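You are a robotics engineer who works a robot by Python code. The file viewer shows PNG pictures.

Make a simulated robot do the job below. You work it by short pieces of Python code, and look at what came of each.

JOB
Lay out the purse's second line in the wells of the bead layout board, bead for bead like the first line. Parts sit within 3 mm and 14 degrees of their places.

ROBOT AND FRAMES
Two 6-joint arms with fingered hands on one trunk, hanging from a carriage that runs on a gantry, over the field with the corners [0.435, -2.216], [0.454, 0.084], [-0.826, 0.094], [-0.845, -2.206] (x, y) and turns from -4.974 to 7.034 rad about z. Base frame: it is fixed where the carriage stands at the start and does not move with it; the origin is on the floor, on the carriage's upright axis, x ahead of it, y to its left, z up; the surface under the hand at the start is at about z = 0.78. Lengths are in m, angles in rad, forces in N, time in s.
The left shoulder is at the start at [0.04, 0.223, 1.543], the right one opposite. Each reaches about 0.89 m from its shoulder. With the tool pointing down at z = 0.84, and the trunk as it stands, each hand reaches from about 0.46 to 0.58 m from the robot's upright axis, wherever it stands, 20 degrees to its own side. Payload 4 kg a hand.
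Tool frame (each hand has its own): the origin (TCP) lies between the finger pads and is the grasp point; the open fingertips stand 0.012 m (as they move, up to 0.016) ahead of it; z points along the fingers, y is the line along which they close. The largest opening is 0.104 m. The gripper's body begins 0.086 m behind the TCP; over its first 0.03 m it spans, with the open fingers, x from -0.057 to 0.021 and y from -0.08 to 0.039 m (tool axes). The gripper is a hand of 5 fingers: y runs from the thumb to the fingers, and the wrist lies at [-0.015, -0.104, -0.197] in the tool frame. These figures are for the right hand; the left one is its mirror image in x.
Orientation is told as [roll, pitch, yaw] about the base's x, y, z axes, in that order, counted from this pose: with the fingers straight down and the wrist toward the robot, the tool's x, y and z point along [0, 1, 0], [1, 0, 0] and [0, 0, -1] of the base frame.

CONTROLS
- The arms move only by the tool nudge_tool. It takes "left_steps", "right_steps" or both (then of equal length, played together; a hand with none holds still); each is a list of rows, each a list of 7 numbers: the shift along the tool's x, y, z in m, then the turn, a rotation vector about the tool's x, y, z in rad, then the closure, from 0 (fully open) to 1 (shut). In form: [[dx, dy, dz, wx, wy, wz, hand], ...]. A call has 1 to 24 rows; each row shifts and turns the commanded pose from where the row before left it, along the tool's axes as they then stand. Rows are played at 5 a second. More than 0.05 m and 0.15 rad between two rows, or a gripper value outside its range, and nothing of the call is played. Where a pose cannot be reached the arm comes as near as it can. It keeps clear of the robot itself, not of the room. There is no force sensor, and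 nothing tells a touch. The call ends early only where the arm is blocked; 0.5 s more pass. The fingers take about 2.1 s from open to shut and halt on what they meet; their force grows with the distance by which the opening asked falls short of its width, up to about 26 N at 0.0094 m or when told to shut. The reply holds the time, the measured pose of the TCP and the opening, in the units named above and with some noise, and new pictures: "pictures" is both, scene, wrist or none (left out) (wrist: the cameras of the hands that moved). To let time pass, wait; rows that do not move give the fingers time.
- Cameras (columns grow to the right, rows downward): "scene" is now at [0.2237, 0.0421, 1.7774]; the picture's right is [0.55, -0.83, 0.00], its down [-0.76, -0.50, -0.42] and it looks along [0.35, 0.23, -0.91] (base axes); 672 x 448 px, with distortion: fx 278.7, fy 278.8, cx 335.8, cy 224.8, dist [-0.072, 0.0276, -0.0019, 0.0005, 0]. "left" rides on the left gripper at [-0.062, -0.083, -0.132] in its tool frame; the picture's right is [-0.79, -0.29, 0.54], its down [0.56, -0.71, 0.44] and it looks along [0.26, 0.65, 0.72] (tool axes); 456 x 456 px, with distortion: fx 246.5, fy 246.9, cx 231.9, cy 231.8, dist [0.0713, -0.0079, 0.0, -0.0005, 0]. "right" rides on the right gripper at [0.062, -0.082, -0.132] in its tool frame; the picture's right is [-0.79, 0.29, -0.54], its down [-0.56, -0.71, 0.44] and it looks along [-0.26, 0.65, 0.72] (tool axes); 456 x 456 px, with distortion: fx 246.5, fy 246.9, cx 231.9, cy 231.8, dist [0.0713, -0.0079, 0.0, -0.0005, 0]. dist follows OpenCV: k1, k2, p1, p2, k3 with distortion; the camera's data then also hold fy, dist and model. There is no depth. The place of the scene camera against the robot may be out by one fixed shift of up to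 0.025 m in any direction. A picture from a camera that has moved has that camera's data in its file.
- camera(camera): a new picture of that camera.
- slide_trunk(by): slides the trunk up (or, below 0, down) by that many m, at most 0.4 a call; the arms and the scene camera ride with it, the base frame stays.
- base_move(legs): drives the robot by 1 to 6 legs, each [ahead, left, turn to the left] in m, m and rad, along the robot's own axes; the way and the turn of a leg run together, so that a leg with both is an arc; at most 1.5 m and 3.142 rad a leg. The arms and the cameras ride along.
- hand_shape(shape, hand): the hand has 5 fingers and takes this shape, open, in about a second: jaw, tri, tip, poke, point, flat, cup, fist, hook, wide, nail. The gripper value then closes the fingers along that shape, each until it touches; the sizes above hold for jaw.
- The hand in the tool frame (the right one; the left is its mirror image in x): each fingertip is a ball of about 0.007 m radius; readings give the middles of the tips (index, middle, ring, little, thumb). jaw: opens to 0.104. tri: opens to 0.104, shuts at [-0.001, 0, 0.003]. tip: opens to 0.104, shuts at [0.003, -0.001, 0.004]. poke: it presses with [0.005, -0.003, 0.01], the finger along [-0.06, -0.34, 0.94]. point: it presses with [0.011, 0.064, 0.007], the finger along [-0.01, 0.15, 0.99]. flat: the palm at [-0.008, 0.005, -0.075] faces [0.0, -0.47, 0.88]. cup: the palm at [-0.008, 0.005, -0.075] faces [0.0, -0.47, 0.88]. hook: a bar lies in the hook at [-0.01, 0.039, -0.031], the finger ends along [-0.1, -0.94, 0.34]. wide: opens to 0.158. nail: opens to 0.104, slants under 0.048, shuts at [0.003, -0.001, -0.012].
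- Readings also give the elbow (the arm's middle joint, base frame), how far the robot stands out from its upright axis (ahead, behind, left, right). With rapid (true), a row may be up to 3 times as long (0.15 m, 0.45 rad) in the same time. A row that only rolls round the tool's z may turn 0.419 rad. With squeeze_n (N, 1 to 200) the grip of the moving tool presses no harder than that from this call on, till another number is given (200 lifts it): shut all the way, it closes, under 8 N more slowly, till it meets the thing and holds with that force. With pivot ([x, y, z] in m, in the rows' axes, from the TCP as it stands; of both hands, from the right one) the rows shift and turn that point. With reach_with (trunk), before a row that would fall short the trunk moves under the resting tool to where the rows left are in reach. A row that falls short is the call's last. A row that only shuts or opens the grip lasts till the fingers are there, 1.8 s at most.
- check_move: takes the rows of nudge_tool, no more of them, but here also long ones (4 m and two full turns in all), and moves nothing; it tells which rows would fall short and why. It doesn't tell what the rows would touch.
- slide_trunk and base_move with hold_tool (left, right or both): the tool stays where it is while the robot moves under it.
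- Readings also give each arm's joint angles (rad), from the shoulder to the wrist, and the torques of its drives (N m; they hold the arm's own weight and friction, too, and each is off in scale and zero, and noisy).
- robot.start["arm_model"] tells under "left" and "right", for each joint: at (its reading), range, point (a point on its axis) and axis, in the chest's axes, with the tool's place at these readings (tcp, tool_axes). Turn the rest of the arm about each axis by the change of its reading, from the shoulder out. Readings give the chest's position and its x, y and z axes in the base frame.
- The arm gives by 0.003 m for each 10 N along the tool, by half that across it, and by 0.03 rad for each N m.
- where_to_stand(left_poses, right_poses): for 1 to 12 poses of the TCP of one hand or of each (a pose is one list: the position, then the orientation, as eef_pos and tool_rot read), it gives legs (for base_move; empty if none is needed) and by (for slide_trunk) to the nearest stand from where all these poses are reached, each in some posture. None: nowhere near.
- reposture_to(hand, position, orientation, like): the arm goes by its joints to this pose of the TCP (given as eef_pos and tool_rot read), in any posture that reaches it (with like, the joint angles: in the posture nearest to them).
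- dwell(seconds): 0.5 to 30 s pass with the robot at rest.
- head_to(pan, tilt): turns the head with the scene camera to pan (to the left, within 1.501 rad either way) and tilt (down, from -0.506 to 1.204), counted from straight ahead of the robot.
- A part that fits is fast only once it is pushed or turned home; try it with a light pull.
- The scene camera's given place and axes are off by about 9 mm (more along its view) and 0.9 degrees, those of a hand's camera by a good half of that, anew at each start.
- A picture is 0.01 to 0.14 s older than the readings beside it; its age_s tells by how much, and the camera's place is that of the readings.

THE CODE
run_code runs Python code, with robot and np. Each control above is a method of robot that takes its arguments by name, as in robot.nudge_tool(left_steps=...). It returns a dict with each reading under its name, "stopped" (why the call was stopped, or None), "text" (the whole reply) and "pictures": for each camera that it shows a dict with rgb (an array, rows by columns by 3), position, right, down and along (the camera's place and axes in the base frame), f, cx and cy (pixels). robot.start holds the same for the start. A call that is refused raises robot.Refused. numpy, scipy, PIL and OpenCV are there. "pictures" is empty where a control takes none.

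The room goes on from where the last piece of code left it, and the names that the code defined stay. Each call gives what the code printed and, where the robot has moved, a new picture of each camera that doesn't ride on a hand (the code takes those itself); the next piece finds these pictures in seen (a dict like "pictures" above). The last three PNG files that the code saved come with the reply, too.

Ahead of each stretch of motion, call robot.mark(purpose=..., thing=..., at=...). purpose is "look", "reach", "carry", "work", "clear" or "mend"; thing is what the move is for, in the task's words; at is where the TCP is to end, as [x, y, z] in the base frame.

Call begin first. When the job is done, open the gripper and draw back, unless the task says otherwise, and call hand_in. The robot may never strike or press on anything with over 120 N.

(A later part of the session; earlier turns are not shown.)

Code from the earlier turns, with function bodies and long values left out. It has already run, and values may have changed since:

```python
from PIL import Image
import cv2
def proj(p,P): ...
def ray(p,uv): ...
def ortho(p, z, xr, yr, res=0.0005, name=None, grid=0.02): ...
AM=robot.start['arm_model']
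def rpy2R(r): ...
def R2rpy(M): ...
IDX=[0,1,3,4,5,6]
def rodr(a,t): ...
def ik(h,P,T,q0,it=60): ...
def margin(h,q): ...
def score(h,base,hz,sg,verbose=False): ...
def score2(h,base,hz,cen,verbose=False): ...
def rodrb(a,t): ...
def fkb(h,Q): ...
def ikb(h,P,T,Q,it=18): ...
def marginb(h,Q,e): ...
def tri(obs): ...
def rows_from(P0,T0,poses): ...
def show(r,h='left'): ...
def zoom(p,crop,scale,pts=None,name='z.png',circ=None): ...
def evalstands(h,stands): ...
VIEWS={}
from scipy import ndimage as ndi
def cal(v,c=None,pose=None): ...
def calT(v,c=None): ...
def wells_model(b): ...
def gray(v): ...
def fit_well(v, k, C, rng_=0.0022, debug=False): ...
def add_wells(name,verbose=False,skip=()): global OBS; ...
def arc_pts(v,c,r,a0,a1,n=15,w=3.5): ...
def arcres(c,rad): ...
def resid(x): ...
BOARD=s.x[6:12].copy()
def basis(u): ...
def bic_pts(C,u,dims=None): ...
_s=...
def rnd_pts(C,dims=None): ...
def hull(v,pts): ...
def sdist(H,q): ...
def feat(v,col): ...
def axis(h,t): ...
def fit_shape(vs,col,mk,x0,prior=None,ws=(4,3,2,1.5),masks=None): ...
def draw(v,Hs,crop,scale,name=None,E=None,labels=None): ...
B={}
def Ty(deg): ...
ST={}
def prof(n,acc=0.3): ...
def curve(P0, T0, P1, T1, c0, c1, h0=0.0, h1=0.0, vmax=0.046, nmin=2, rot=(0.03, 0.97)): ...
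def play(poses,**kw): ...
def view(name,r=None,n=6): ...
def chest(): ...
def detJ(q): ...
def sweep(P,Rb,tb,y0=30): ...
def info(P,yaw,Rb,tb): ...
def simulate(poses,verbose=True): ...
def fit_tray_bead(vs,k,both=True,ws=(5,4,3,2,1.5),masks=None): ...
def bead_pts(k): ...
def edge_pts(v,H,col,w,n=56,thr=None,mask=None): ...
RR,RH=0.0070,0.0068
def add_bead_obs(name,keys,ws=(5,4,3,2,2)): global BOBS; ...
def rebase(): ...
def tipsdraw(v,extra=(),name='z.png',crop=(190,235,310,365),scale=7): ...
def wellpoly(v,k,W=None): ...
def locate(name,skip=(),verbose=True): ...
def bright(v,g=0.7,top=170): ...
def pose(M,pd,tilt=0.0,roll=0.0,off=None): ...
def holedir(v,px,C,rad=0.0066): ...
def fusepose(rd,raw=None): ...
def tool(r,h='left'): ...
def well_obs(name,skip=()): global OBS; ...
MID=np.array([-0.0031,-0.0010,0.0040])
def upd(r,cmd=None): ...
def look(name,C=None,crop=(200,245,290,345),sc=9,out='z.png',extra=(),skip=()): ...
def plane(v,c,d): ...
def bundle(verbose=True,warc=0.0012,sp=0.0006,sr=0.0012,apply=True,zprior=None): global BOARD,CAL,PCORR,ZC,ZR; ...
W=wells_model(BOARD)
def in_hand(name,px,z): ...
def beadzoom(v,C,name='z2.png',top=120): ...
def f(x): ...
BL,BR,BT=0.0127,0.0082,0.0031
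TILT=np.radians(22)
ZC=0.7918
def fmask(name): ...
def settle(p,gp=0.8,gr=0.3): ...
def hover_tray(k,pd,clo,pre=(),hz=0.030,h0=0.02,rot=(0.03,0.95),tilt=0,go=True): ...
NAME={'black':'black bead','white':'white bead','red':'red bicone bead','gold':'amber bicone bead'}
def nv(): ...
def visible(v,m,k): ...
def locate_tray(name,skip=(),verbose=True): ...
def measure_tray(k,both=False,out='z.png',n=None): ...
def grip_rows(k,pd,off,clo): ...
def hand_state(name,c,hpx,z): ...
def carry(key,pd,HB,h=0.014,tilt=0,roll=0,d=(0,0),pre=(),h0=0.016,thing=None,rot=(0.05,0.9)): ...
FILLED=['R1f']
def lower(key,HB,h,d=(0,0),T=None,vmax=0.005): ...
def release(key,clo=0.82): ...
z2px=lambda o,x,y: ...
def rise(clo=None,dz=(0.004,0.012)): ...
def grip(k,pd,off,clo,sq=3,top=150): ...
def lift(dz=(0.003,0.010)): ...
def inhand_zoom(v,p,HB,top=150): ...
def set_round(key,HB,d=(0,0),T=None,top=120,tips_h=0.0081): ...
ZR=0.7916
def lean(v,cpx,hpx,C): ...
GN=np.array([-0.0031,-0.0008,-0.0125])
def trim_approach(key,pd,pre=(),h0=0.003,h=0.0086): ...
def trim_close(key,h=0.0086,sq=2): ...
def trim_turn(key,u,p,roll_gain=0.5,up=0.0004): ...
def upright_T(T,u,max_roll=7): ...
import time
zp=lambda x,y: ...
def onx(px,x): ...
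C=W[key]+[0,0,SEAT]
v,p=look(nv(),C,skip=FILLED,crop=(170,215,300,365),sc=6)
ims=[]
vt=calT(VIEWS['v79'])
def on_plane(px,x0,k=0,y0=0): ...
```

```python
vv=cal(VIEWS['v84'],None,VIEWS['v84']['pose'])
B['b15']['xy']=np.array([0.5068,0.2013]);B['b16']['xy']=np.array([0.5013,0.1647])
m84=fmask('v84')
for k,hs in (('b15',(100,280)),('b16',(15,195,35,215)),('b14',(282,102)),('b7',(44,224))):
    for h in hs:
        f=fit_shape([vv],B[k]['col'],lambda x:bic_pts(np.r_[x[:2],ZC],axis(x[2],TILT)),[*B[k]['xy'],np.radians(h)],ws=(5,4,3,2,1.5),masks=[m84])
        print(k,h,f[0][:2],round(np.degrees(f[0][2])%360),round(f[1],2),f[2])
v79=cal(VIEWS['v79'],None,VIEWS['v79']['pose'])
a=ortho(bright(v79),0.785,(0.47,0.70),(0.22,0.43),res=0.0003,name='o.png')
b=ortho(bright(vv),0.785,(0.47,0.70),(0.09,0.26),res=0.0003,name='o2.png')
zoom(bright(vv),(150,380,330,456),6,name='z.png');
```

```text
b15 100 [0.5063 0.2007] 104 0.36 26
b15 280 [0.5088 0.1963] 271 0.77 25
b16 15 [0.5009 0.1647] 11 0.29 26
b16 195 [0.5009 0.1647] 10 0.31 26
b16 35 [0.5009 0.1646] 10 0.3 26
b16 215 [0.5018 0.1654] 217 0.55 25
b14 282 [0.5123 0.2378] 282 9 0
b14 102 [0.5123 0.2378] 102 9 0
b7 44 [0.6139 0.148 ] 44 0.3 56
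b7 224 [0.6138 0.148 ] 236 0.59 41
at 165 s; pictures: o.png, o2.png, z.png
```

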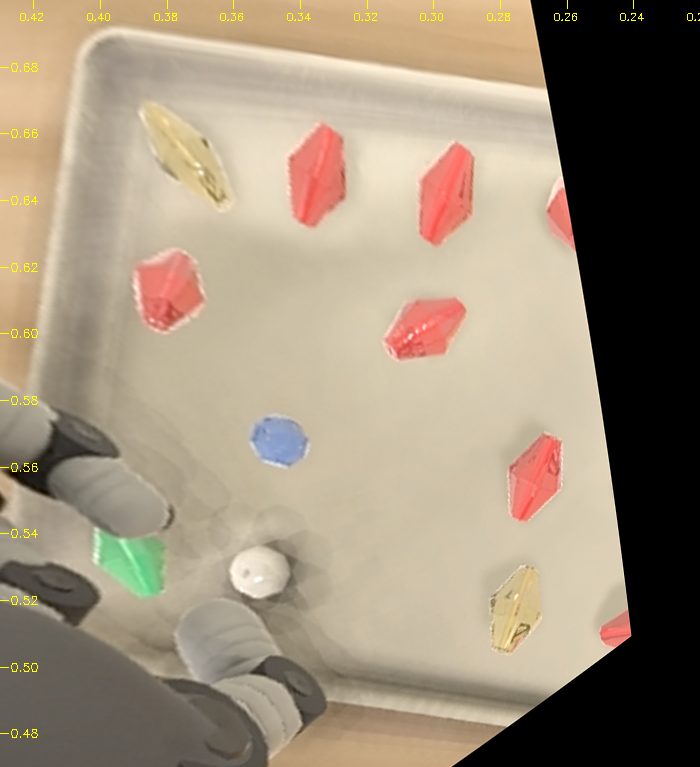

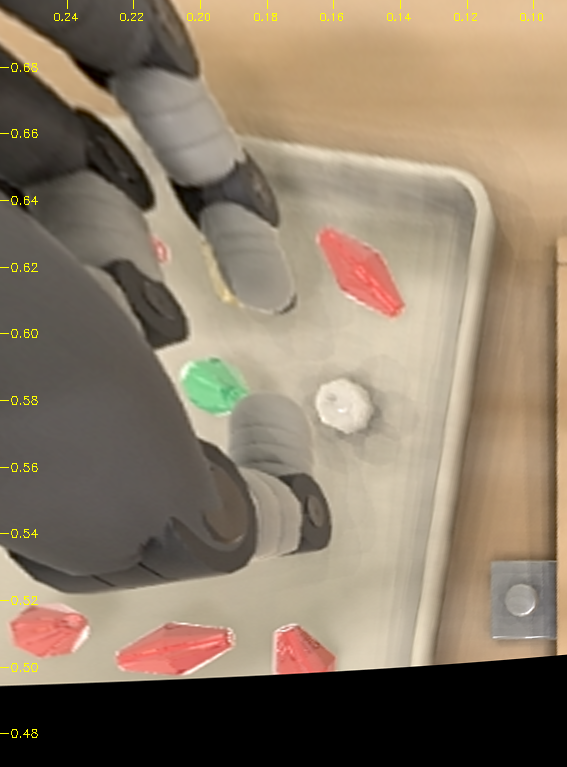

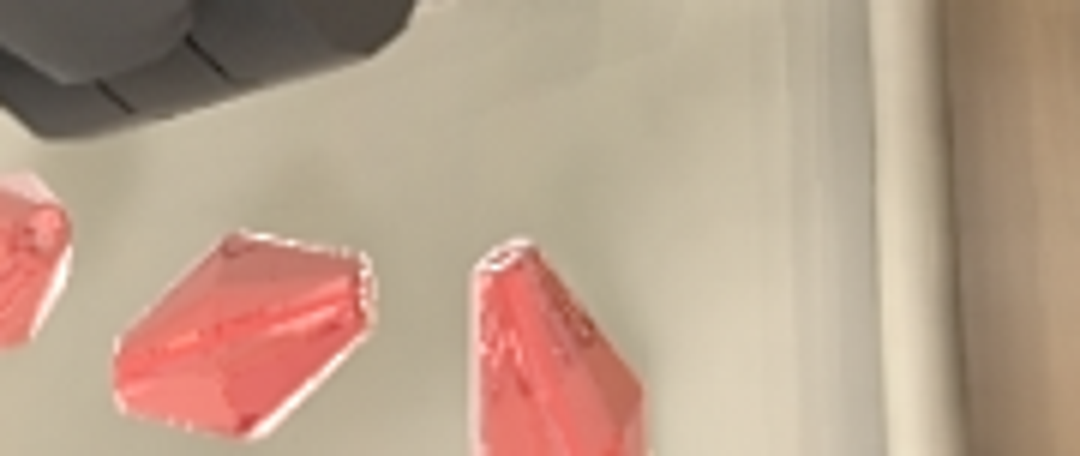

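```python
B['b15'].update(xy=np.array([0.5063,0.2007]),h=np.radians(104));B['b16'].update(xy=np.array([0.5009,0.1647]),h=np.radians(11))
SK=14;GT=np.array([-0.0029,-0.0009,0.0037])
E1=np.array([0.989,-0.147]);E2=np.array([0.147,0.989]);TC=np.array([0.5744,0.266])
SPARE=[('g',np.array([0.582,0.190,ZC]),axis(np.radians(250),TILT)),('g',np.array([0.534,0.3845,ZC]),axis(np.radians(35),TILT)),('r',np.array([0.566,0.342,ZR]),None),('r',np.array([0.5445,0.1955,ZR]),None)]
def seg2(p,a,b):
    a=np.array(a);b=np.array(b);t=np.clip((p-a)@(b-a)/((b-a)@(b-a)),0,1);return np.linalg.norm(p-a-t[:,None]*(b-a),axis=1)
def d_bic(P,C,u):
    d=P-C;a=np.abs(d@u);r=np.sqrt(np.maximum((d*d).sum(1)-a*a,0));p=np.c_[a,r]
    o=np.minimum(seg2(p,(0,BR),(BL,BT)),seg2(p,(BL,BT),(BL,0)));return np.where((a<BL)&(r<BR-(BR-BT)*a/BL),-o,o)
def d_tray(P):
    o=[P[:,2]-0.785]
    for e,hf in((E1,0.083),(E2,0.140)):
        p=np.c_[np.abs((P[:,:2]-TC)@e),P[:,2]];o.append(np.minimum(seg2(p,(hf-0.006,0.785),(hf,0.797)),seg2(p,(hf,0.797),(hf+0.005,0.797))))
    return o[0],np.minimum(o[1],o[2])
def fingers(sep):
    # spheres of index and thumb (tip shape) for a tip-centre spacing along tool y
    I=np.array([-0.0063-0.09*(sep/2-0.0113),sep/2-0.0012,0.004]);Tt=np.array([0,-sep/2-0.0012,0.0033])
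    ch=[(I,.0071,I+[-0.0006,0.0066,-0.0146],.0082),(I+[-0.0006,0.0066,-0.0146],.0082,I+[-0.0015,0.015,-0.0367],.0092),(Tt,.0079,Tt+[0,-0.012,-0.0245],.0085),(Tt+[0,-0.012,-0.0245],.011,Tt+[0,-0.025,-0.06],.012),
        (np.array([0.01,0.03,-0.032]),.009,np.array([0.01,0,-0.033]),.0085),(np.array([0.027,0.027,-0.038]),.009,np.array([0.027,-0.003,-0.04]),.0085),(np.array([0.045,0.02,-0.048]),.009,np.array([0.043,-0.005,-0.047]),.0085)]
    w=np.linspace(0,1,7)[:,None]
    return np.vstack([a+(b-a)*w for a,_,b,_ in ch]),np.concatenate([ra+(rb-ra)*w[:,0] for _,ra,_,rb in ch])
WAX={'H':np.array([0,1.,0]),'V':np.array([1.,0,0])};SEATB=0.004;FLD=np.array([0.0712,0,0.0082])
def clear_tray(P,T,sep,k,gone=()):
    S_,r=fingers(sep);S_=P+S_@T.T;f,w=d_tray(S_);o={'floor':(f-r).min(),'rim':(w-r).min()}
    for j,b in B.items():
        if j!=k and not b.get('done') and j not in gone: o[j]=(d_bic(S_,np.r_[b['xy'],ZC],axis(b['h'],TILT))-r).min()
    for i,(t,C,u) in enumerate(SPARE): o['sp%d'%i]=((d_bic(S_,C,u) if t=='g' else np.linalg.norm(S_-C,axis=1)-RR)-r).min()
    return o
def clear_board(P,T,sep,filled):
    S_,r=fingers(sep);S_=P+S_@T.T;o={'board':(S_[:,2]-BOARD[2]-r).min()}
    for j in W:
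        for nm,C in ([(j,W[j]+[0,0,SEATB])] if j in filled else [])+[('F'+j,W[j]+FLD)]:
            if np.linalg.norm(C[:2]-P[:2])<0.08: o[nm]=((np.linalg.norm(S_-C,axis=1)-RR if j[0]=='R' else d_bic(S_,C,WAX[j[0]]))-r).min()
    return o
def worst(o,n=3): return [(k,round(o[k]*1000,1)) for k in sorted(o,key=o.get)[:n]]
wrap=lambda a:(a+180)%360-180
Rb,tb,qnow=chest();rg=np.array(AM['left']['range'])
def reach_q(P,T,q0=None):
    # follow a straight way from the present pose so that the posture stays the same
    q=qnow if q0 is None else q0;P0,T0=ST['cmd'];e0=R2rpy(T0);e1=R2rpy(T)
    for w in np.linspace(0,1,7)[1:]:
        q,e=ik('left',Rb.T@(P0+(P-P0)*w-tb),Rb.T@rpy2R(e0+(e1-e0)*w),q)
    return e,np.minimum(q-rg[:,0],rg[:,1]-q)[IDX].min(),detJ(q)*1000
t0=time.time();PICK={}
for k,b in B.items():
    if k[0]!='b': continue
    for case,sg in(('A',-1),('B',1)):
        pd=wrap(np.degrees(b['h'])+sg*90)
        if pd>125 or pd<-175: continue
        row=[]
        for tl in((22,11,0) if case=='A' else (0,-11,-22)):
            P,T=pose(np.r_[b['xy'],ZC],pd,tl,0,GT+[0,0,0.002]);e,m,dj=reach_q(P,T);e2,m2,dj2=reach_q(P+[0,0,0.028],T)
            ok=max(e,e2)<1e-3 and min(m,m2)>0.06 and min(dj,dj2)>7;PICK[k,case,tl]=(pd,ok,min(m,m2),min(dj,dj2));row.append('%d:%s(%.2f,%.0f)'%(tl,'OK' if ok else '--',min(m,m2),min(dj,dj2)))
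        P,T=pose(np.r_[b['xy'],ZC],pd,11 if case=='A' else -11,0,GT+[0,0,0.002]);o=clear_tray(P,T,0.036,k);o.pop('floor')
        print(k,b['col'],case,round(pd),row,worst(o,2))
print(time.time()-t0)
```

```text
b1 gold A -55 ['22:--(0.51,0)', '11:--(0.50,3)', '0:--(0.70,7)'] [('rim', np.float64(4.3)), ('b8', np.float64(7.3))]
b2 red A -126 ['22:--(0.30,-1)', '11:--(0.18,-8)', '0:--(0.12,-10)'] [('b1', np.float64(3.3)), ('b3', np.float64(6.8))]
b2 red B 54 ['0:OK(0.59,27)', '-11:OK(0.75,24)', '-22:OK(0.60,21)'] [('b1', np.float64(5.0)), ('b3', np.float64(5.6))]
b3 red A -124 ['22:--(0.48,7)', '11:--(0.39,2)', '0:--(0.12,-11)'] [('b2', np.float64(0.8)), ('b4', np.float64(6.6))]
b3 red B 56 ['0:OK(0.51,30)', '-11:OK(0.66,27)', '-22:OK(0.63,24)'] [('b2', np.float64(1.8)), ('b4', np.float64(5.1))]
b4 red A 105 ['22:--(0.04,7)', '11:--(0.07,-6)', '0:--(0.16,0)'] [('b5', np.float64(3.3)), ('b3', np.float64(5.3))]
b4 red B -75 ['0:OK(0.85,12)', '-11:OK(0.73,13)', '-22:--(0.31,-2)'] [('b5', np.float64(2.9)), ('b3', np.float64(5.8))]
b5 red A -8 ['22:OK(0.85,31)', '11:OK(0.95,25)', '0:OK(0.85,20)'] [('rim', np.float64(-1.3)), ('b10', np.float64(2.5))]
b6 gold A -115 ['22:OK(0.93,16)', '11:OK(0.94,20)', '0:OK(0.70,16)'] [('b5', np.float64(-0.3)), ('b7', np.float64(4.0))]
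b6 gold B 65 ['0:OK(0.32,37)', '-11:OK(0.42,37)', '-22:OK(0.56,35)'] [('b5', np.float64(1.3)), ('b7', np.float64(2.5))]
b7 red A -46 ['22:OK(0.89,20)', '11:OK(0.91,19)', '0:OK(0.91,18)'] [('rim', np.float64(2.2)), ('sp0', np.float64(14.0))]
b8 red A 88 ['22:--(0.30,6)', '11:OK(0.30,13)', '0:OK(0.34,25)'] [('rim', np.float64(0.9)), ('b2', np.float64(16.9))]
b8 red B -92 ['0:--(0.60,10)', '-11:--(0.24,-5)', '-22:--(0.24,8)'] [('rim', np.float64(0.6)), ('b2', np.float64(18.6))]
b9 red A 46 ['22:OK(0.34,34)', '11:OK(0.41,31)', '0:OK(0.55,26)'] [('b3', np.float64(11.7)), ('b11', np.float64(15.8))]
b9 red B -134 ['0:--(0.30,-2)', '-11:--(0.22,-6)', '-22:--(0.04,-9)'] [('b3', np.float64(12.1)), ('b11', np.float64(15.9))]
b10 gold B -32 ['0:OK(0.61,12)', '-11:OK(0.58,9)', '-22:OK(0.60,7)'] [('b5', np.float64(4.0)), ('b12', np.float64(5.6))]
b11 red A -117 ['22:OK(0.27,12)', '11:OK(0.62,13)', '0:OK(0.86,18)'] [('b12', np.float64(1.8)), ('b13', np.float64(17.0))]
b11 red B 63 ['0:OK(0.28,29)', '-11:OK(0.44,26)', '-22:OK(0.46,24)'] [('b12', np.float64(0.7)), ('b13', np.float64(17.5))]
b12 red B -7 ['0:OK(0.59,16)', '-11:OK(0.48,11)', '-22:OK(0.40,7)'] [('b14', np.float64(3.1)), ('b10', np.float64(3.9))]
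b13 gold A 72 ['22:--(0.00,31)', '11:--(0.05,28)', '0:OK(0.17,26)'] [('b14', np.float64(-0.3)), ('rim', np.float64(13.1))]
b13 gold B -108 ['0:OK(0.52,11)', '-11:OK(0.76,17)', '-22:OK(0.57,20)'] [('b14', np.float64(0.4)), ('rim', np.float64(12.5))]
b14 red A -168 ['22:OK(0.39,23)', '11:OK(0.43,23)', '0:OK(0.32,25)'] [('rim', np.float64(-1.0)), ('b12', np.float64(7.6))]
b14 red B 12 ['0:OK(0.61,20)', '-11:OK(0.47,15)', '-22:OK(0.35,11)'] [('rim', np.float64(-1.1)), ('b12', np.float64(7.3))]
b15 red A 14 ['22:OK(0.44,35)', '11:OK(0.53,29)', '0:OK(0.69,23)'] [('rim', np.float64(-1.3)), ('sp3', np.float64(7.1))]
b15 red B -166 ['0:OK(0.33,26)', '-11:OK(0.15,27)', '-22:--(0.01,25)'] [('rim', np.float64(-0.9)), ('sp3', np.float64(7.7))]
b16 red A -79 ['22:OK(0.48,7)', '11:OK(0.48,9)', '0:OK(0.53,9)'] [('rim', np.float64(1.7)), ('b15', np.float64(5.0))]
b16 red B 101 ['0:--(0.00,33)', '-11:--(0.00,34)', '-22:OK(0.07,36)'] [('rim', np.float64(1.7)), ('b15', np.float64(4.8))]
2.1850802898406982
at 165 s; pictures: none, as the robot has not moved
```

```python
def place_opt(key,pd,tl,filled,HB=None,marg=0.0005,sep=0.033,rolls=range(-24,25,3),bias=0.0):
    HB=GT+[0,0,0.002] if HB is None else HB;best=None
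    for ro in rolls:
        for h in np.arange(0.0045,0.016,0.0005):
            a=np.array([np.cos(np.radians(pd)),np.sin(np.radians(pd)),0])
            P,T=pose(W[key]+[0,0,h]+a*bias*np.sign(ro),pd,tl,ro,HB);o=clear_board(P,T,sep,filled)
            if min(o.values())>=marg and min(clear_board(P,T,0.0275,filled).values())>=marg:
                c=h+abs(ro)*0.00004
                if best is None or c<best[0]: best=(c,round(h,4),ro,worst(o))
                break
    return best and best[1:]
RS=[k for k in W if k[0]=='R'];f=lambda t:[(a,float(b)) for a,b in t]
for key,pd,fl in [('V1l',-90,[]),('V1l',-90,['V0r']),('V1r',-90,['V1l']),('V1r',-90,['V2l']),('V1l',-90,['V1r']),('V1r',-90,['V1l','H1f','H1n']),('V1l',-90,['V1r','H1f','H1n']),('V1r',-90,['V2l','H1f','H1n']),('V1l',-90,['V0r','H1f','H1n']),
                  ('H1f',0,[]),('H1f',0,['V1l','V1r']),('H1n',0,['H1f']),('H1n',0,['H1f','V1l','V1r']),('H1f',0,['H1n','V1l','V1r'])]:
    for tl in (0,11):
        b=place_opt(key,pd,tl,RS+fl);print(key,pd,fl,'tilt',tl,b and (b[0],b[1],f(b[2])))
print()
for key in ('V0l','V1r','V3r'):
    for pd in (-90,90):
        print(key,pd,[(tl,ro,[round(float(x),2) for x in reach_q(*pose(W[key]+[0,0,0.008],pd,tl,ro,GT))]) for tl in(-11,0,11,22) for ro in (-15,0,15)])
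for key in ('H0n','H3f'):
    print(key,[(tl,[round(float(x),2) for x in reach_q(*pose(W[key]+[0,0,0.008],0,tl,0,GT))]) for tl in(-11,0,11,22)])
```

```text
V1l -90 [] tilt 0 (np.float64(0.006), 0, [('board', 0.5), ('R0n', 1.3), ('R0f', 3.6)])
V1l -90 [] tilt 11 (np.float64(0.0065), 0, [('board', 0.7), ('R0n', 1.0), ('R0f', 4.1)])
V1l -90 ['V0r'] tilt 0 (np.float64(0.0115), 18, [('board', 0.9), ('V0r', 1.3), ('R0n', 6.4)])
V1l -90 ['V0r'] tilt 11 (np.float64(0.0115), 18, [('board', 0.9), ('V0r', 1.1), ('R0n', 6.0)])
V1r -90 ['V1l'] tilt 0 (np.float64(0.0075), 3, [('V1l', 0.7), ('board', 1.2), ('R1f', 3.0)])
V1r -90 ['V1l'] tilt 11 (np.float64(0.0075), 3, [('V1l', 0.6), ('board', 1.2), ('R1n', 3.0)])
V1r -90 ['V2l'] tilt 0 (np.float64(0.0115), -15, [('V2l', 0.5), ('board', 1.5), ('R1f', 7.0)])
V1r -90 ['V2l'] tilt 11 (np.float64(0.0115), -15, [('V2l', 0.5), ('board', 1.2), ('R1n', 7.0)])
V1l -90 ['V1r'] tilt 0 (np.float64(0.007), 0, [('V1r', 0.5), ('board', 1.5), ('R0n', 1.6)])
V1l -90 ['V1r'] tilt 11 (np.float64(0.007), 0, [('V1r', 0.5), ('R0n', 1.1), ('board', 1.2)])
V1r -90 ['V1l', 'H1f', 'H1n'] tilt 0 (np.float64(0.008), 6, [('H1n', 0.8), ('board', 0.8), ('V1l', 1.4)])
V1r -90 ['V1l', 'H1f', 'H1n'] tilt 11 (np.float64(0.0085), 6, [('H1n', 0.5), ('board', 1.4), ('V1l', 1.6)])
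V1l -90 ['V1r', 'H1f', 'H1n'] tilt 0 (np.float64(0.007), 0, [('V1r', 0.5), ('H1f', 1.2), ('board', 1.5)])
V1l -90 ['V1r', 'H1f', 'H1n'] tilt 11 (np.float64(0.007), 0, [('V1r', 0.5), ('R0n', 1.1), ('board', 1.2)])
V1r -90 ['V2l', 'H1f', 'H1n'] tilt 0 (np.float64(0.013), -12, [('H1n', 0.7), ('V2l', 1.0), ('H1f', 2.9)])
V1r -90 ['V2l', 'H1f', 'H1n'] tilt 11 (np.float64(0.0135), -9, [('V2l', 0.6), ('H1n', 0.8), ('H1f', 3.8)])
V1l -90 ['V0r', 'H1f', 'H1n'] tilt 0 (np.float64(0.0115), 18, [('board', 0.9), ('H1f', 1.0), ('V0r', 1.3)])
V1l -90 ['V0r', 'H1f', 'H1n'] tilt 11 (np.float64(0.0115), 18, [('board', 0.9), ('H1n', 1.1), ('V0r', 1.1)])
H1f 0 [] tilt 0 (np.float64(0.006), 0, [('board', 0.5), ('FH1n', 4.3), ('R1n', 15.6)])
H1f 0 [] tilt 11 (np.float64(0.0065), 0, [('board', 0.7), ('FH1n', 4.6), ('R1n', 14.0)])
H1f 0 ['V1l', 'V1r'] tilt 0 (np.float64(0.008), 6, [('V1r', 0.8), ('board', 0.8), ('V1l', 3.1)])
H1f 0 ['V1l', 'V1r'] tilt 11 (np.float64(0.0085), 6, [('V1r', 0.5), ('board', 1.4), ('FH1n', 3.5)])
H1n 0 ['H1f'] tilt 0 (np.float64(0.007), 0, [('H1f', 0.5), ('board', 1.5), ('R1n', 17.3)])
H1n 0 ['H1f'] tilt 11 (np.float64(0.007), 0, [('H1f', 0.5), ('board', 1.2), ('R1n', 16.9)])
H1n 0 ['H1f', 'V1l', 'V1r'] tilt 0 (np.float64(0.007), 0, [('H1f', 0.5), ('V1l', 1.2), ('board', 1.5)])
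H1n 0 ['H1f', 'V1l', 'V1r'] tilt 11 (np.float64(0.007), 0, [('H1f', 0.5), ('board', 1.2), ('V1r', 1.3)])
H1f 0 ['H1n', 'V1l', 'V1r'] tilt 0 (np.float64(0.008), 6, [('V1r', 0.8), ('board', 0.8), ('H1n', 1.4)])
H1f 0 ['H1n', 'V1l', 'V1r'] tilt 11 (np.float64(0.0085), 6, [('V1r', 0.5), ('board', 1.4), ('H1n', 1.6)])

V0l -90 [(-11, -15, [0.0, 0.9, 20.19]), (-11, 0, [0.0, 0.85, 24.65]), (-11, 15, [0.0, 0.69, 30.02]), (0, -15, [0.0, 0.78, 14.99]), (0, 0, [0.0, 0.74, 21.47]), (0, 15, [0.0, 0.75, 27.6]), (11, -15, [0.0, 0.7, 12.28]), (11, 0, [0.0, 0.68, 19.18]), (11, 15, [0.0, 0.69, 25.42]), (22, -15, [0.0, 0.66, 10.27]), (22, 0, [0.0, 0.67, 16.67]), (22, 15, [0.0, 0.67, 22.95])]
V0l 90 [(-11, -15, [0.0, 0.05, 43.77]), (-11, 0, [0.0, 0.08, 42.82]), (-11, 15, [0.0, 0.14, 36.96]), (0, -15, [0.01, 0.0, 39.35]), (0, 0, [0.01, 0.0, 40.96]), (0, 15, [0.0, 0.03, 35.8]), (11, -15, [0.03, 0.0, 30.24]), (11, 0, [0.04, 0.0, 38.83]), (11, 15, [0.02, 0.0, 35.72]), (22, -15, [0.01, 0.07, -2.19]), (22, 0, [0.05, 0.0, 32.24]), (22, 15, [0.05, 0.0, 34.86])]
V1r -90 [(-11, -15, [0.0, 0.92, 27.48]), (-11, 0, [0.0, 0.81, 32.47]), (-11, 15, [0.0, 0.6, 37.13]), (0, -15, [0.0, 0.85, 23.72]), (0, 0, [0.0, 0.76, 29.73]), (0, 15, [0.0, 0.62, 35.32]), (11, -15, [0.0, 0.78, 20.58]), (11, 0, [0.0, 0.68, 26.86]), (11, 15, [0.0, 0.55, 32.85]), (22, -15, [0.0, 0.7, 17.01]), (22, 0, [0.0, 0.59, 23.26]), (22, 15, [0.0, 0.48, 29.44])]
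V1r 90 [(-11, -15, [0.0, 0.12, 32.02]), (-11, 0, [0.0, 0.13, 44.54]), (-11, 15, [0.0, 0.18, 43.57]), (0, -15, [0.0, 0.15, 12.47]), (0, 0, [0.0, 0.05, 40.01]), (0, 15, [0.0, 0.07, 41.6]), (11, -15, [0.03, 0.0, -6.09]), (11, 0, [0.0, 0.02, 30.87]), (11, 15, [0.0, 0.01, 38.32]), (22, -15, [0.05, 0.0, 12.0]), (22, 0, [0.01, 0.05, -5.83]), (22, 15, [0.0, 0.0, 31.33])]
V3r -90 [(-11, -15, [0.0, 0.67, 34.37]), (-11, 0, [0.0, 0.57, 38.88]), (-11, 15, [0.0, 0.47, 41.6]), (0, -15, [0.0, 0.61, 31.77]), (0, 0, [0.0, 0.5, 37.2]), (0, 15, [0.0, 0.4, 41.58]), (11, -15, [0.0, 0.53, 27.92]), (11, 0, [0.0, 0.43, 33.82]), (11, 15, [0.0, 0.34, 39.22]), (22, -15, [0.0, 0.45, 22.46]), (22, 0, [0.0, 0.36, 28.63]), (22, 15, [0.0, 0.28, 34.78])]
V3r 90 [(-11, -15, [0.07, 0.08, 16.83]), (-11, 0, [0.0, 0.03, 10.27]), (-11, 15, [0.0, 0.21, 42.37]), (0, -15, [0.09, 0.0, 14.61]), (0, 0, [0.02, 0.0, -6.42]), (0, 15, [0.0, 0.24, 35.82]), (11, -15, [0.1, 0.0, -6.84]), (11, 0, [0.05, 0.12, 12.34]), (11, 15, [0.0, 0.29, 15.59]), (22, -15, [0.11, 0.0, -8.24]), (22, 0, [0.07, 0.0, -9.31]), (22, 15, [0.03, 0.01, -10.68])]
H0n [(-11, [0.0, 0.52, 27.62]), (0, [0.0, 0.45, 32.4]), (11, [0.0, 0.38, 37.55]), (22, [0.0, 0.34, 42.66])]
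H3f [(-11, [0.0, 0.29, 39.09]), (0, [0.0, 0.25, 42.99]), (11, [0.0, 0.22, 44.62]), (22, [0.0, 0.21, 41.13])]
at 165 s; pictures: none, as the robot has not moved
```

```python
def fmask(name,grow=0.0012):
    raw=VIEWS[name];vt=calT(raw);tp=np.array(raw['rd']['left_fingertips'])[[0,4]];m=np.zeros((456,456),np.uint8)
    S_,r=fingers(tp[0,1]-tp[1,1]);S_=S_+[0,(tp[0,1]+tp[1,1])/2+0.0012,0]
    for i in range(0,len(S_),7):
        pts=np.vstack([S_[j]+_s*(r[j]+grow) for j in(i,i+6)]);cv2.fillConvexPoly(m,np.round(hull(vt,pts)*16).astype(np.int32),1,shift=4)
    cv2.fillPoly(m,[np.array([[0,150],[165,165],[170,240],[200,290],[222,315],[236,318],[250,330],[251,352],[225,360],[215,368],[165,385],[150,456],[0,456]])],1)
    return m.astype(bool)
m=fmask('v5');a=np.asarray(bright(VIEWS['v5'])['rgb']).copy();a[m&~ndi.binary_erosion(m)]=[0,255,0]
zoom({'rgb':a},(130,160,290,410),4,name='z.png')
def ppose(k,case,tl,dz=0.0,delta=0.002,roll=0,dpd=0,bias=0.0):
    b=B[k];pd=wrap(np.degrees(b['h'])+(-90 if case=='A' else 90))+dpd
    a=np.array([np.cos(np.radians(pd)),np.sin(np.radians(pd)),0])
    P,T=pose(np.r_[b['xy'],ZC]+a*bias,pd,tl,roll,GT+[0,0,delta]);return P+[0,0,dz],T,pd
Ph,Th,pd=ppose('b7','A',16,dz=0.052)
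pre=rise(dz=(0.004,0.012))
po=pre+curve(pre[-1][0],pre[-1][1],Ph,Th,0.82,0.82,h0=0.02,h1=0.0);simulate(po)
print([np.round(a+b@GN,3).tolist() for a,b,c in po],Ph)
```

```text
sim n 10 err 0.0000 maxdq 0.10 lim/det [ 0.47 18.77] True
[[0.461, -0.042, 0.81], [0.461, -0.042, 0.818], [0.466, -0.037, 0.826], [0.483, -0.015, 0.836], [0.509, 0.017, 0.842], [0.534, 0.049, 0.847], [0.56, 0.081, 0.851], [0.585, 0.113, 0.855], [0.604, 0.136, 0.859], [0.61, 0.144, 0.861]] [0.615  0.1488 0.8501]
at 165 s; pictures: z.png
```

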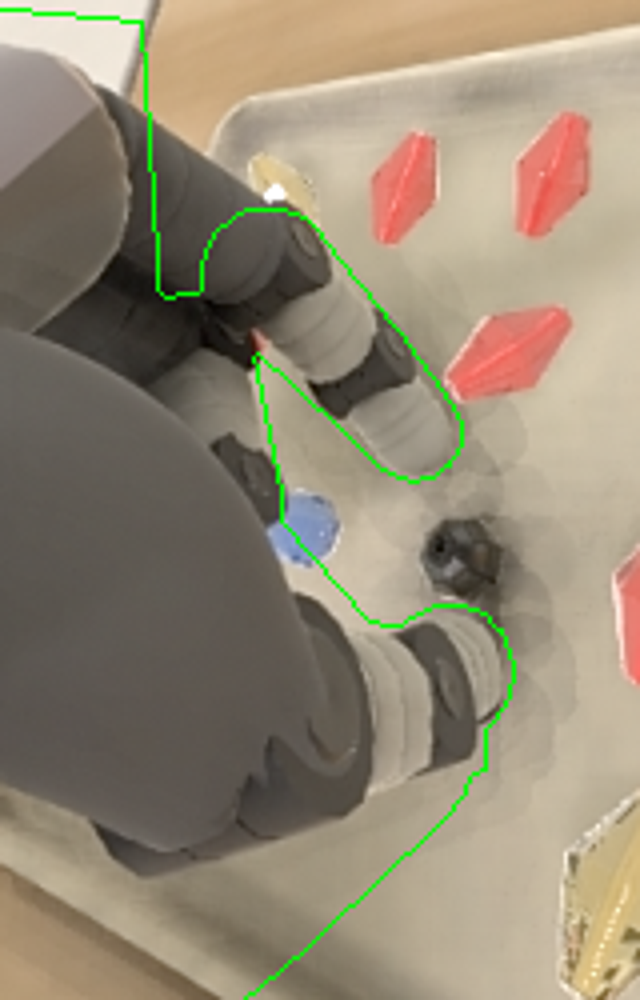

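```python
def fmask(name,grow=0.0012):
    raw=VIEWS[name];vt=calT(raw);tp=np.array(raw['rd']['left_fingertips'])[[0,4]];m=np.zeros((456,456),np.uint8)
    S_,r=fingers(tp[0,1]-tp[1,1]);S_=S_+[0,(tp[0,1]+tp[1,1])/2+0.0012,0]
    for i in range(0,len(S_),7):
        pts=np.vstack([S_[j]+_s*(r[j]+grow) for j in(i,i+6)]);cv2.fillConvexPoly(m,np.round(hull(vt,pts)*16).astype(np.int32),1,shift=4)
    cv2.fillPoly(m,[np.array([[0,150],[150,168],[200,208],[195,250],[200,290],[222,315],[236,318],[250,330],[251,352],[225,360],[215,368],[165,385],[150,456],[0,456]])],1)
    return m.astype(bool)
Ph,Th,pd=ppose('b7','A',16,dz=0.048)
po=pre+curve(pre[-1][0],pre[-1][1],Ph,Th,0.82,0.82,h0=0.02,h1=0.0);assert simulate(po)
robot.mark(purpose='reach',thing='red long (bicone) bead in the tray',at=[float(t) for t in ppose('b7','A',16)[0]])
play(po)
r=robot.hand_shape(shape='tip',hand='left');upd(r,ST['cmd']);ST['c']=0.0;print(r['clock'],r['left_width'],r['left_fingertips'],ST['P']-ST['cmd'][0])
P2,T2,_=ppose('b7','A',16,dz=0.024)
po=[(Ph+(P2-Ph)*w,T2,0.80) for w in (0.1,0.25,0.45,0.65,0.85,1.0)];assert simulate(po)
r=play(po,squeeze_n=5);print(r['left_fingertips'])
```

```text
sim n 10 err 0.0000 maxdq 0.10 lim/det [ 0.47 18.99] True
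t 167.2 stop None pos [0.6147 0.1494 0.8464] yaw -32.6 err mm [-0.3  0.6  0.3] mrad [-4.  4. -2.] w 0.0194
168.1 0.0944 [[-0.0118, 0.0575, 0.003], [0.0102, -0.0044, -0.0473], [0.0262, -0.0066, -0.0553], [0.0415, -0.0101, -0.0625], [-0.0007, -0.0574, 0.003]] [-0.0006  0.0009  0.0001]
sim n 6 err 0.0000 maxdq 0.02 lim/det [ 0.89 19.13] True
t 169.9 stop None pos [0.6153 0.1489 0.8234] yaw -32.6 err mm [0.3 0.1 1.3] mrad [-3.  1. -2.] w 0.023
[[-0.0071, 0.0143, 0.0044], [0.0102, -0.0044, -0.0473], [0.0262, -0.0066, -0.0553], [0.0415, -0.0101, -0.0625], [0.0003, -0.0188, 0.0032]]
at 170 s; pictures: scene
```

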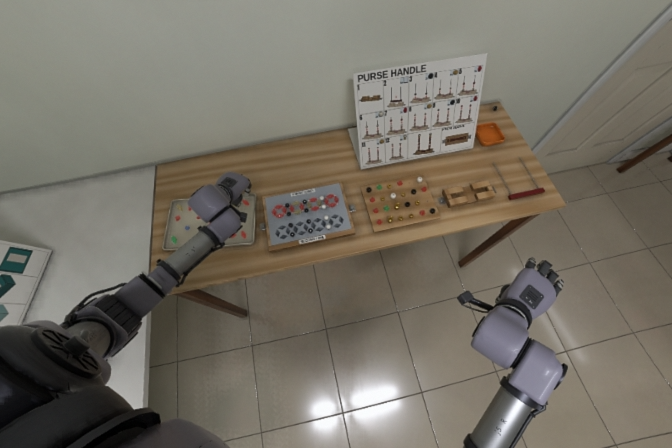

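```python
def fdraw(v,name):
    raw=VIEWS[name];tp=np.array(raw['rd']['left_fingertips'])[[0,4]];vt=calT(raw)
    return [hull(vt,tp[0]+_s*0.0071),hull(vt,tp[1]+_s*0.0079)]
def measure_bic(k,both=True,out='z.png'):
    n=nv();view(n,n=8);m=fmask(n);b=B[k];p=locate_tray(n,skip=(k,));v=cal(VIEWS[n],None,p);VIEWS[n]['pose']=p
    fs=fit_tray_bead([v],k,both=both,ws=(4,3,2,2),masks=[m]);f=fs[0]
    print(n,k,'shift mm',((f[0][:2]-b['xy'])*1000).round(1),[(round(np.degrees(f[0][-1])%360),round(f[1],2),f[2]) for f in fs],'map h',round(np.degrees(b['h'])%360),'true-cmd',((p[0]-ST['cmd'][0])*1000).round(1))
    Hs=[hull(v,bic_pts(np.r_[f[0][:2],ZC],axis(f[0][2],TILT)))]+fdraw(v,n)
    draw(bright(v),Hs,(200,245,320,365),7,out,E=f[3][0]);return v,p,f
v,p,f=measure_bic('b7');print(ST['r']['left_fingertips'])
```

```text
v95 landmarks ['b4'] true-read [-0.6  0.5 -0.   0.   0.1  0.3] res 0.04
v95 b7 shift mm [ 0.2 -0.9] [(45, 0.37, 56), (189, 0.71, 37), (186, 0.82, 37)] map h 44 true-cmd [-0.3  0.5  1.2]
[[-0.0071, 0.0143, 0.0044], [0.0102, -0.0044, -0.0473], [0.0262, -0.0066, -0.0553], [0.0415, -0.0101, -0.0625], [0.0003, -0.0188, 0.0032]]
at 170 s; pictures: z.png
```

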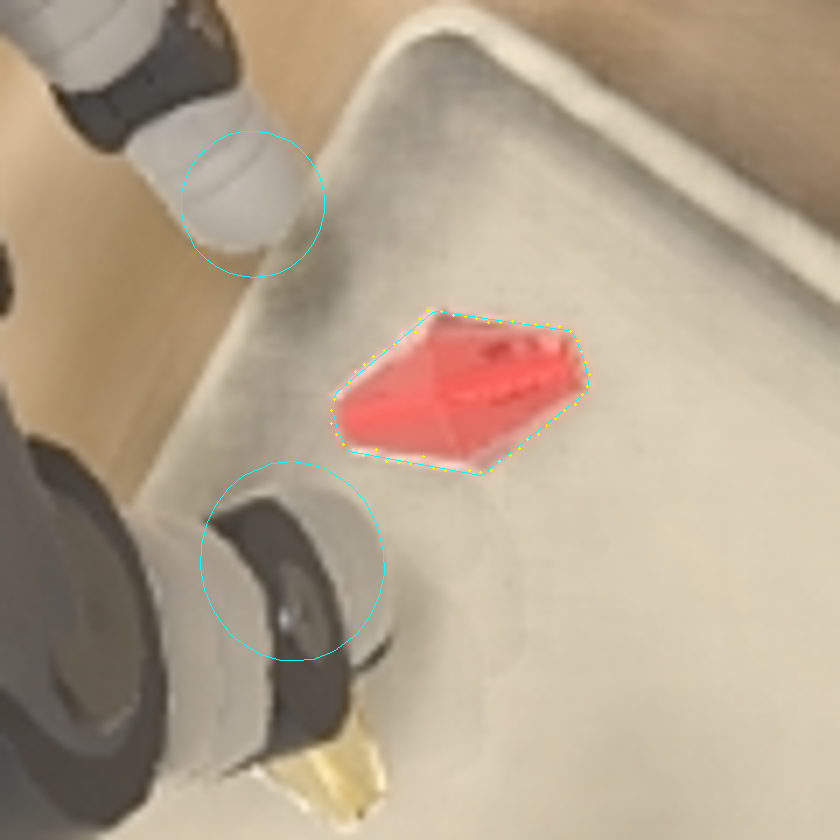

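```python
def accept(k,f,p):
    B[k]['xy']=f[0][:2].copy();B[k]['h']=f[0][2];settle(p)
accept('b7',f,p)
Pg,Tg,pd=ppose('b7','A',16,delta=0.0025);print(worst(clear_tray(Pg,Tg,0.0355,'b7')))
po=curve(*ST['cmd'],Pg,Tg,0.80,0.80,h1=0.008,vmax=0.011,rot=(0,0.7));r=play(po)
n=nv();view(n);p=locate_tray(n,skip=('b7',));v=cal(VIEWS[n],None,p);Cb=np.r_[B['b7']['xy'],ZC]
print('bead in tool',(p[1].T@(Cb-p[0])*1000).round(1),r['left_fingertips'][0],r['left_fingertips'][4],r['left_joint torques'])
draw(bright(v),[hull(v,bead_pts('b7'))]+fdraw(v,n),(200,250,300,350),8,'z.png');
```

```text
[('floor', np.float64(1.3)), ('rim', np.float64(2.4)), ('sp0', np.float64(15.3))]
t 170.8 stop None pos [0.6151 0.1475 0.7987] yaw -32.1 err mm [-0.  -0.3  0.1] mrad [-2.  2. -4.] w 0.0201
no landmarks
bead in tool [-2.7 -1.   6.4] [-0.0075, 0.0165, 0.0038] [0.0002, -0.0175, 0.002] [4.91, 11.65, -0.13, 4.28, -0.98, 0.54, 0.23]
at 171 s; pictures: scene, z.png
```

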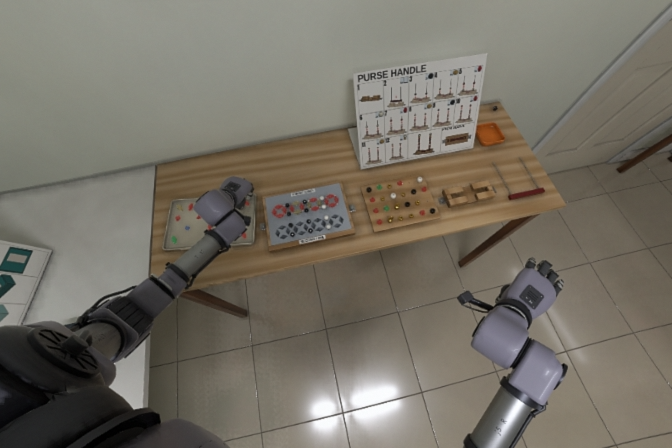

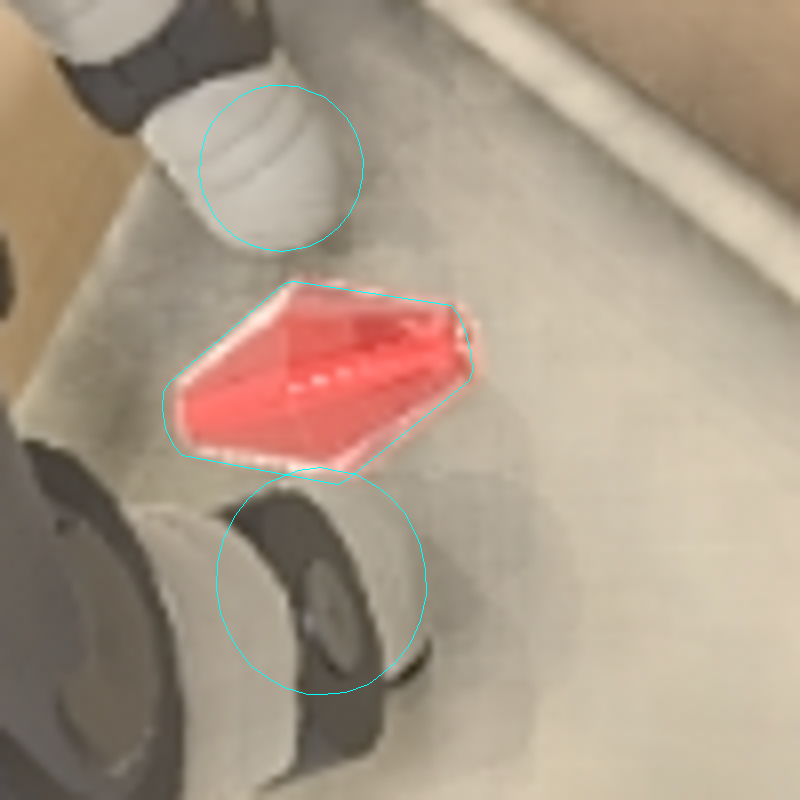

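```python
def uT(x):  # bead axis in tool frame from (skew, tilt); points to the little-finger side
    return np.array([np.cos(x[0])*np.cos(x[1]),np.sin(x[0])*np.cos(x[1]),-np.sin(x[1])])
AP=np.array([-np.sin(np.radians(SK)),np.cos(np.radians(SK)),0]);BP=np.array([np.cos(np.radians(SK)),np.sin(np.radians(SK)),0])
def fit_hand(name,col,x0,sz=0.0007,sa=0.0006,out='z2.png',ws=(3,2,1.5),mask=None):
    vt=calT(VIEWS[name]);m=fmask(name,0.0009);x0=np.array(x0,float)
    if mask is not None: m=m|mask
    pr=lambda x:np.array([(x[2]-x0[2])/sz,((x[:3]-x0[:3])@AP)/sa,((x[:3]-x0[:3])@BP)/0.003,(x[3]-x0[3])/0.15,(x[4]-x0[4])/0.07])*1.0
    f=fit_shape([vt],col,lambda x:bic_pts(x[:3],uT(x[3:])),x0,prior=pr,ws=ws,masks=[m]);x=f[0]
    print(name,'in hand mm',(x[:3]*1000).round(1),'along pinch %.1f along bead %.1f below tips %.1f'%((x[:3]-GT)@AP*1000,(x[:3]-GT)@BP*1000,(x[2]-GT[2])*1000),'skew %.1f tilt %.1f'%(np.degrees(x[3])-SK,np.degrees(x[4])),'rms',round(f[1],2),f[2])
    if out: draw(bright(VIEWS[name]),[hull(vt,bic_pts(x[:3],uT(x[3:])))]+fdraw(vt,name),(205,262,275,332),10,out,E=f[3][0])
    return x
def x_from(p,C,u):
    c=p[1].T@(C-p[0]);w=p[1].T@u;w=w*np.sign(w[0]);return np.r_[c,np.arctan2(w[1],w[0]),-np.arcsin(w[2])]
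P,T=ST['cmd'];P=P+[-0.0003,-0.0003,-0.0005]
r=play([(P,T,0.80),(P,T,1.0),(P,T,1.0)],squeeze_n=5);print(r['left_fingertips'][0],r['left_fingertips'][4],r['left_joint torques'])
n=nv();view(n,n=10);p=locate_tray(n,skip=('b7',));x0=x_from(p,Cb,axis(B['b7']['h'],TILT));print(x0[:3]*1000,np.degrees(x0[3:]))
X=fit_hand(n,'red',x0)
```

```text
t 172.3 stop None pos [0.6146 0.1478 0.7975] yaw -32.1 err mm [-0.2  0.3 -0.6] mrad [-2.  2. -4.] w 0.0108
[-0.0061, 0.0114, 0.0043] [0.0009, -0.0143, 0.0031] [4.54, 10.54, -0.07, 4.46, -1.0, 0.46, 0.2]
no landmarks
[-2.3089 -0.3799  5.2836] [13.8013  6.1816]
v97 in hand mm [-2.5 -0.6  5.2] along pinch 0.2 along bead 0.4 below tips 1.5 skew 11.4 tilt 9.5 rms 0.21 33
at 172 s; pictures: scene, z2.png
```

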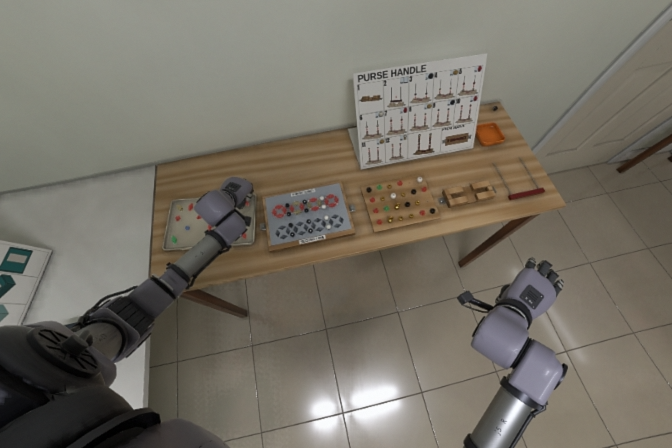

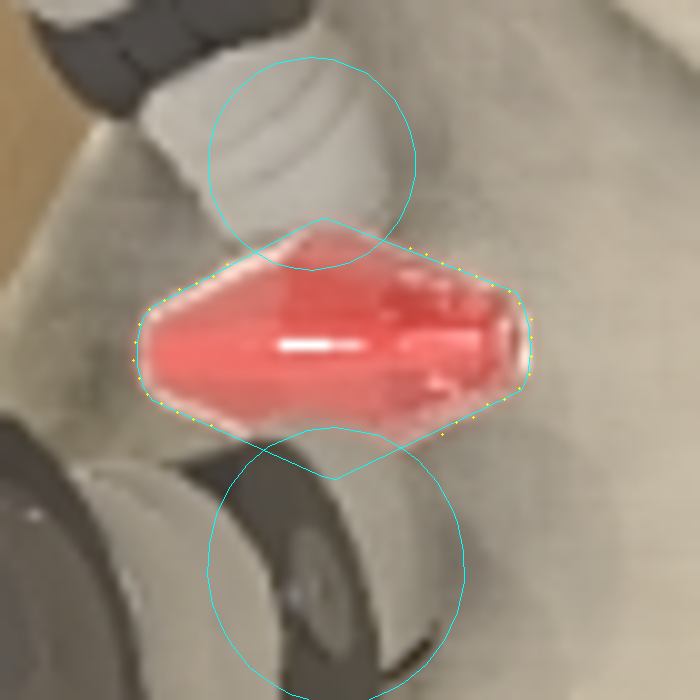

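```python
def bpose(key,X,pd,h,roll=0.0,d=(0,0),dt=0.0):
    e1=uT(X[3:]);e3=np.array([0,0,-1.]);e3=e3-e1*(e1@e3);e3/=np.linalg.norm(e3);Em=np.c_[e1,np.cross(e3,e1),e3]
    a=np.array([np.cos(np.radians(pd)),np.sin(np.radians(pd)),0]);w1=np.array([-a[1],a[0],0]);w3=np.array([0,0,1.]);Wm=np.c_[w1,np.cross(w3,w1),w3]
    T=rodr(w1,np.radians(roll))@rodr(a,np.radians(dt))@Wm@Em.T
    return W[key]+[d[0],d[1],h]-T@X[:3],T
def bead_state(p,X,key):
    c=p[0]+p[1]@X[:3]-W[key];u=p[1]@uT(X[3:]);ax=WAX[key[0]];u=u*np.sign(u@ax)
    yw=np.degrees(np.arctan2(np.cross(ax,u)[2],ax@u));tl=np.degrees(np.arcsin(u[2]));print('bead-well mm',(c*1000).round(1),'yaw %.1f tilt %.1f'%(yw,tl));return c,yw,tl
def path_clear(po,filled,sep=0.0275,X=None,k=None):
    o=[]
    for (a,b,c) in po:
        if a[1]>0.11: d=clear_tray(a,b,sep,k)
        else: d=clear_board(a,b,sep,filled)
        o.append(round(min(d.values())*1000,1))
    return [float(x) for x in o]
def carry_bic(key,X,pd,h=0.017,roll=0,col='red',h0=0.018,go=True,rot=(0.06,0.9),h1=0.016):
    pre=lift((0.003,0.010));Pp,Tp=bpose(key,X,pd,h,roll)
    po=pre+curve(pre[-1][0],pre[-1][1],Pp,Tp,1,1,h0=h0,h1=h1,rot=rot);ok=simulate(po)
    print('bead heights',[int(round(((a+b@X[:3])[2]-0.7963)*1000)) for a,b,c in po],'clear',path_clear(po,FILLED))
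    if not go: return po
    assert ok
    robot.mark(purpose='carry',thing=NAME[col]+' to its well in the second line',at=[float(t) for t in Pp-[0,0,h-0.007]])
    return play(po)
print(NAME)
B['b7']['done']=True;key='V0l'
po=carry_bic(key,X,-90,go=False);print(np.degrees(R2rpy(po[-1][1])))
```

```text
{'black': 'black bead', 'white': 'white bead', 'red': 'red bicone bead', 'gold': 'amber bicone bead'}
sim n 10 err 0.0000 maxdq 0.20 lim/det [ 0.73 17.98] True
bead heights [-1, 6, 13, 21, 26, 28, 29, 28, 23, 17] clear [4.0, 9.9, 13.9, 13.9, 19.2, 22.2, 18.8, 22.1, 16.8, 10.8]
[ -8.5644   4.0368 -64.9464]
at 172 s; pictures: none, as the robot has not moved
```

```python
carry_bic(key,X,-90)
def over_well(key,X,col,crop=(185,235,305,365),sc=7,mask=None):
    n=nv();view(n,n=10);p=locate(n,FILLED+[key]);VIEWS[n]['pose']=p;v=cal(VIEWS[n],None,p)
    X=fit_hand(n,col,X,sz=0.0005,sa=0.0005,mask=mask);bead_state(p,X,key);print('true-cmd',((p[0]-ST['cmd'][0])*1000).round(1),ST['r']['left_fingertips'][0],ST['r']['left_fingertips'][4])
    draw(bright(v),[wellpoly(v,k) for k in W if k not in FILLED]+[hull(v,bic_pts(p[0]+p[1]@X[:3],p[1]@uT(X[3:])))],crop,sc,'z.png');return v,p,X
v,p,X1=over_well(key,X,'red')
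```

```text
sim n 10 err 0.0000 maxdq 0.20 lim/det [ 0.73 17.98] True
bead heights [-1, 6, 13, 21, 26, 28, 29, 28, 23, 17] clear [4.0, 9.9, 13.9, 13.9, 19.2, 22.2, 18.8, 22.1, 16.8, 10.8]
t 174.8 stop None pos [0.4821 0.0591 0.8171] yaw -64.9 err mm [ 0.5 -0.7 -1. ] mrad [ 5. -1.  0.] w 0.0084
v98 wells 10 true-read mm/mrad [-1.4  1.  -0.1 -0.1  0.   0.3] res 0.23
v98 in hand mm [-3.4 -0.9  5.3] along pinch 0.2 along bead -0.5 below tips 1.6 skew 10.0 tilt 9.0 rms 0.28 33
bead-well mm [-1.9  0.3 16.1] yaw 1.4 tilt -0.4
true-cmd [-1.   0.4 -1. ] [-0.0056, 0.0109, 0.0055] [0.0002, -0.0141, 0.003]
at 175 s; pictures: scene, z2.png, z.png
```

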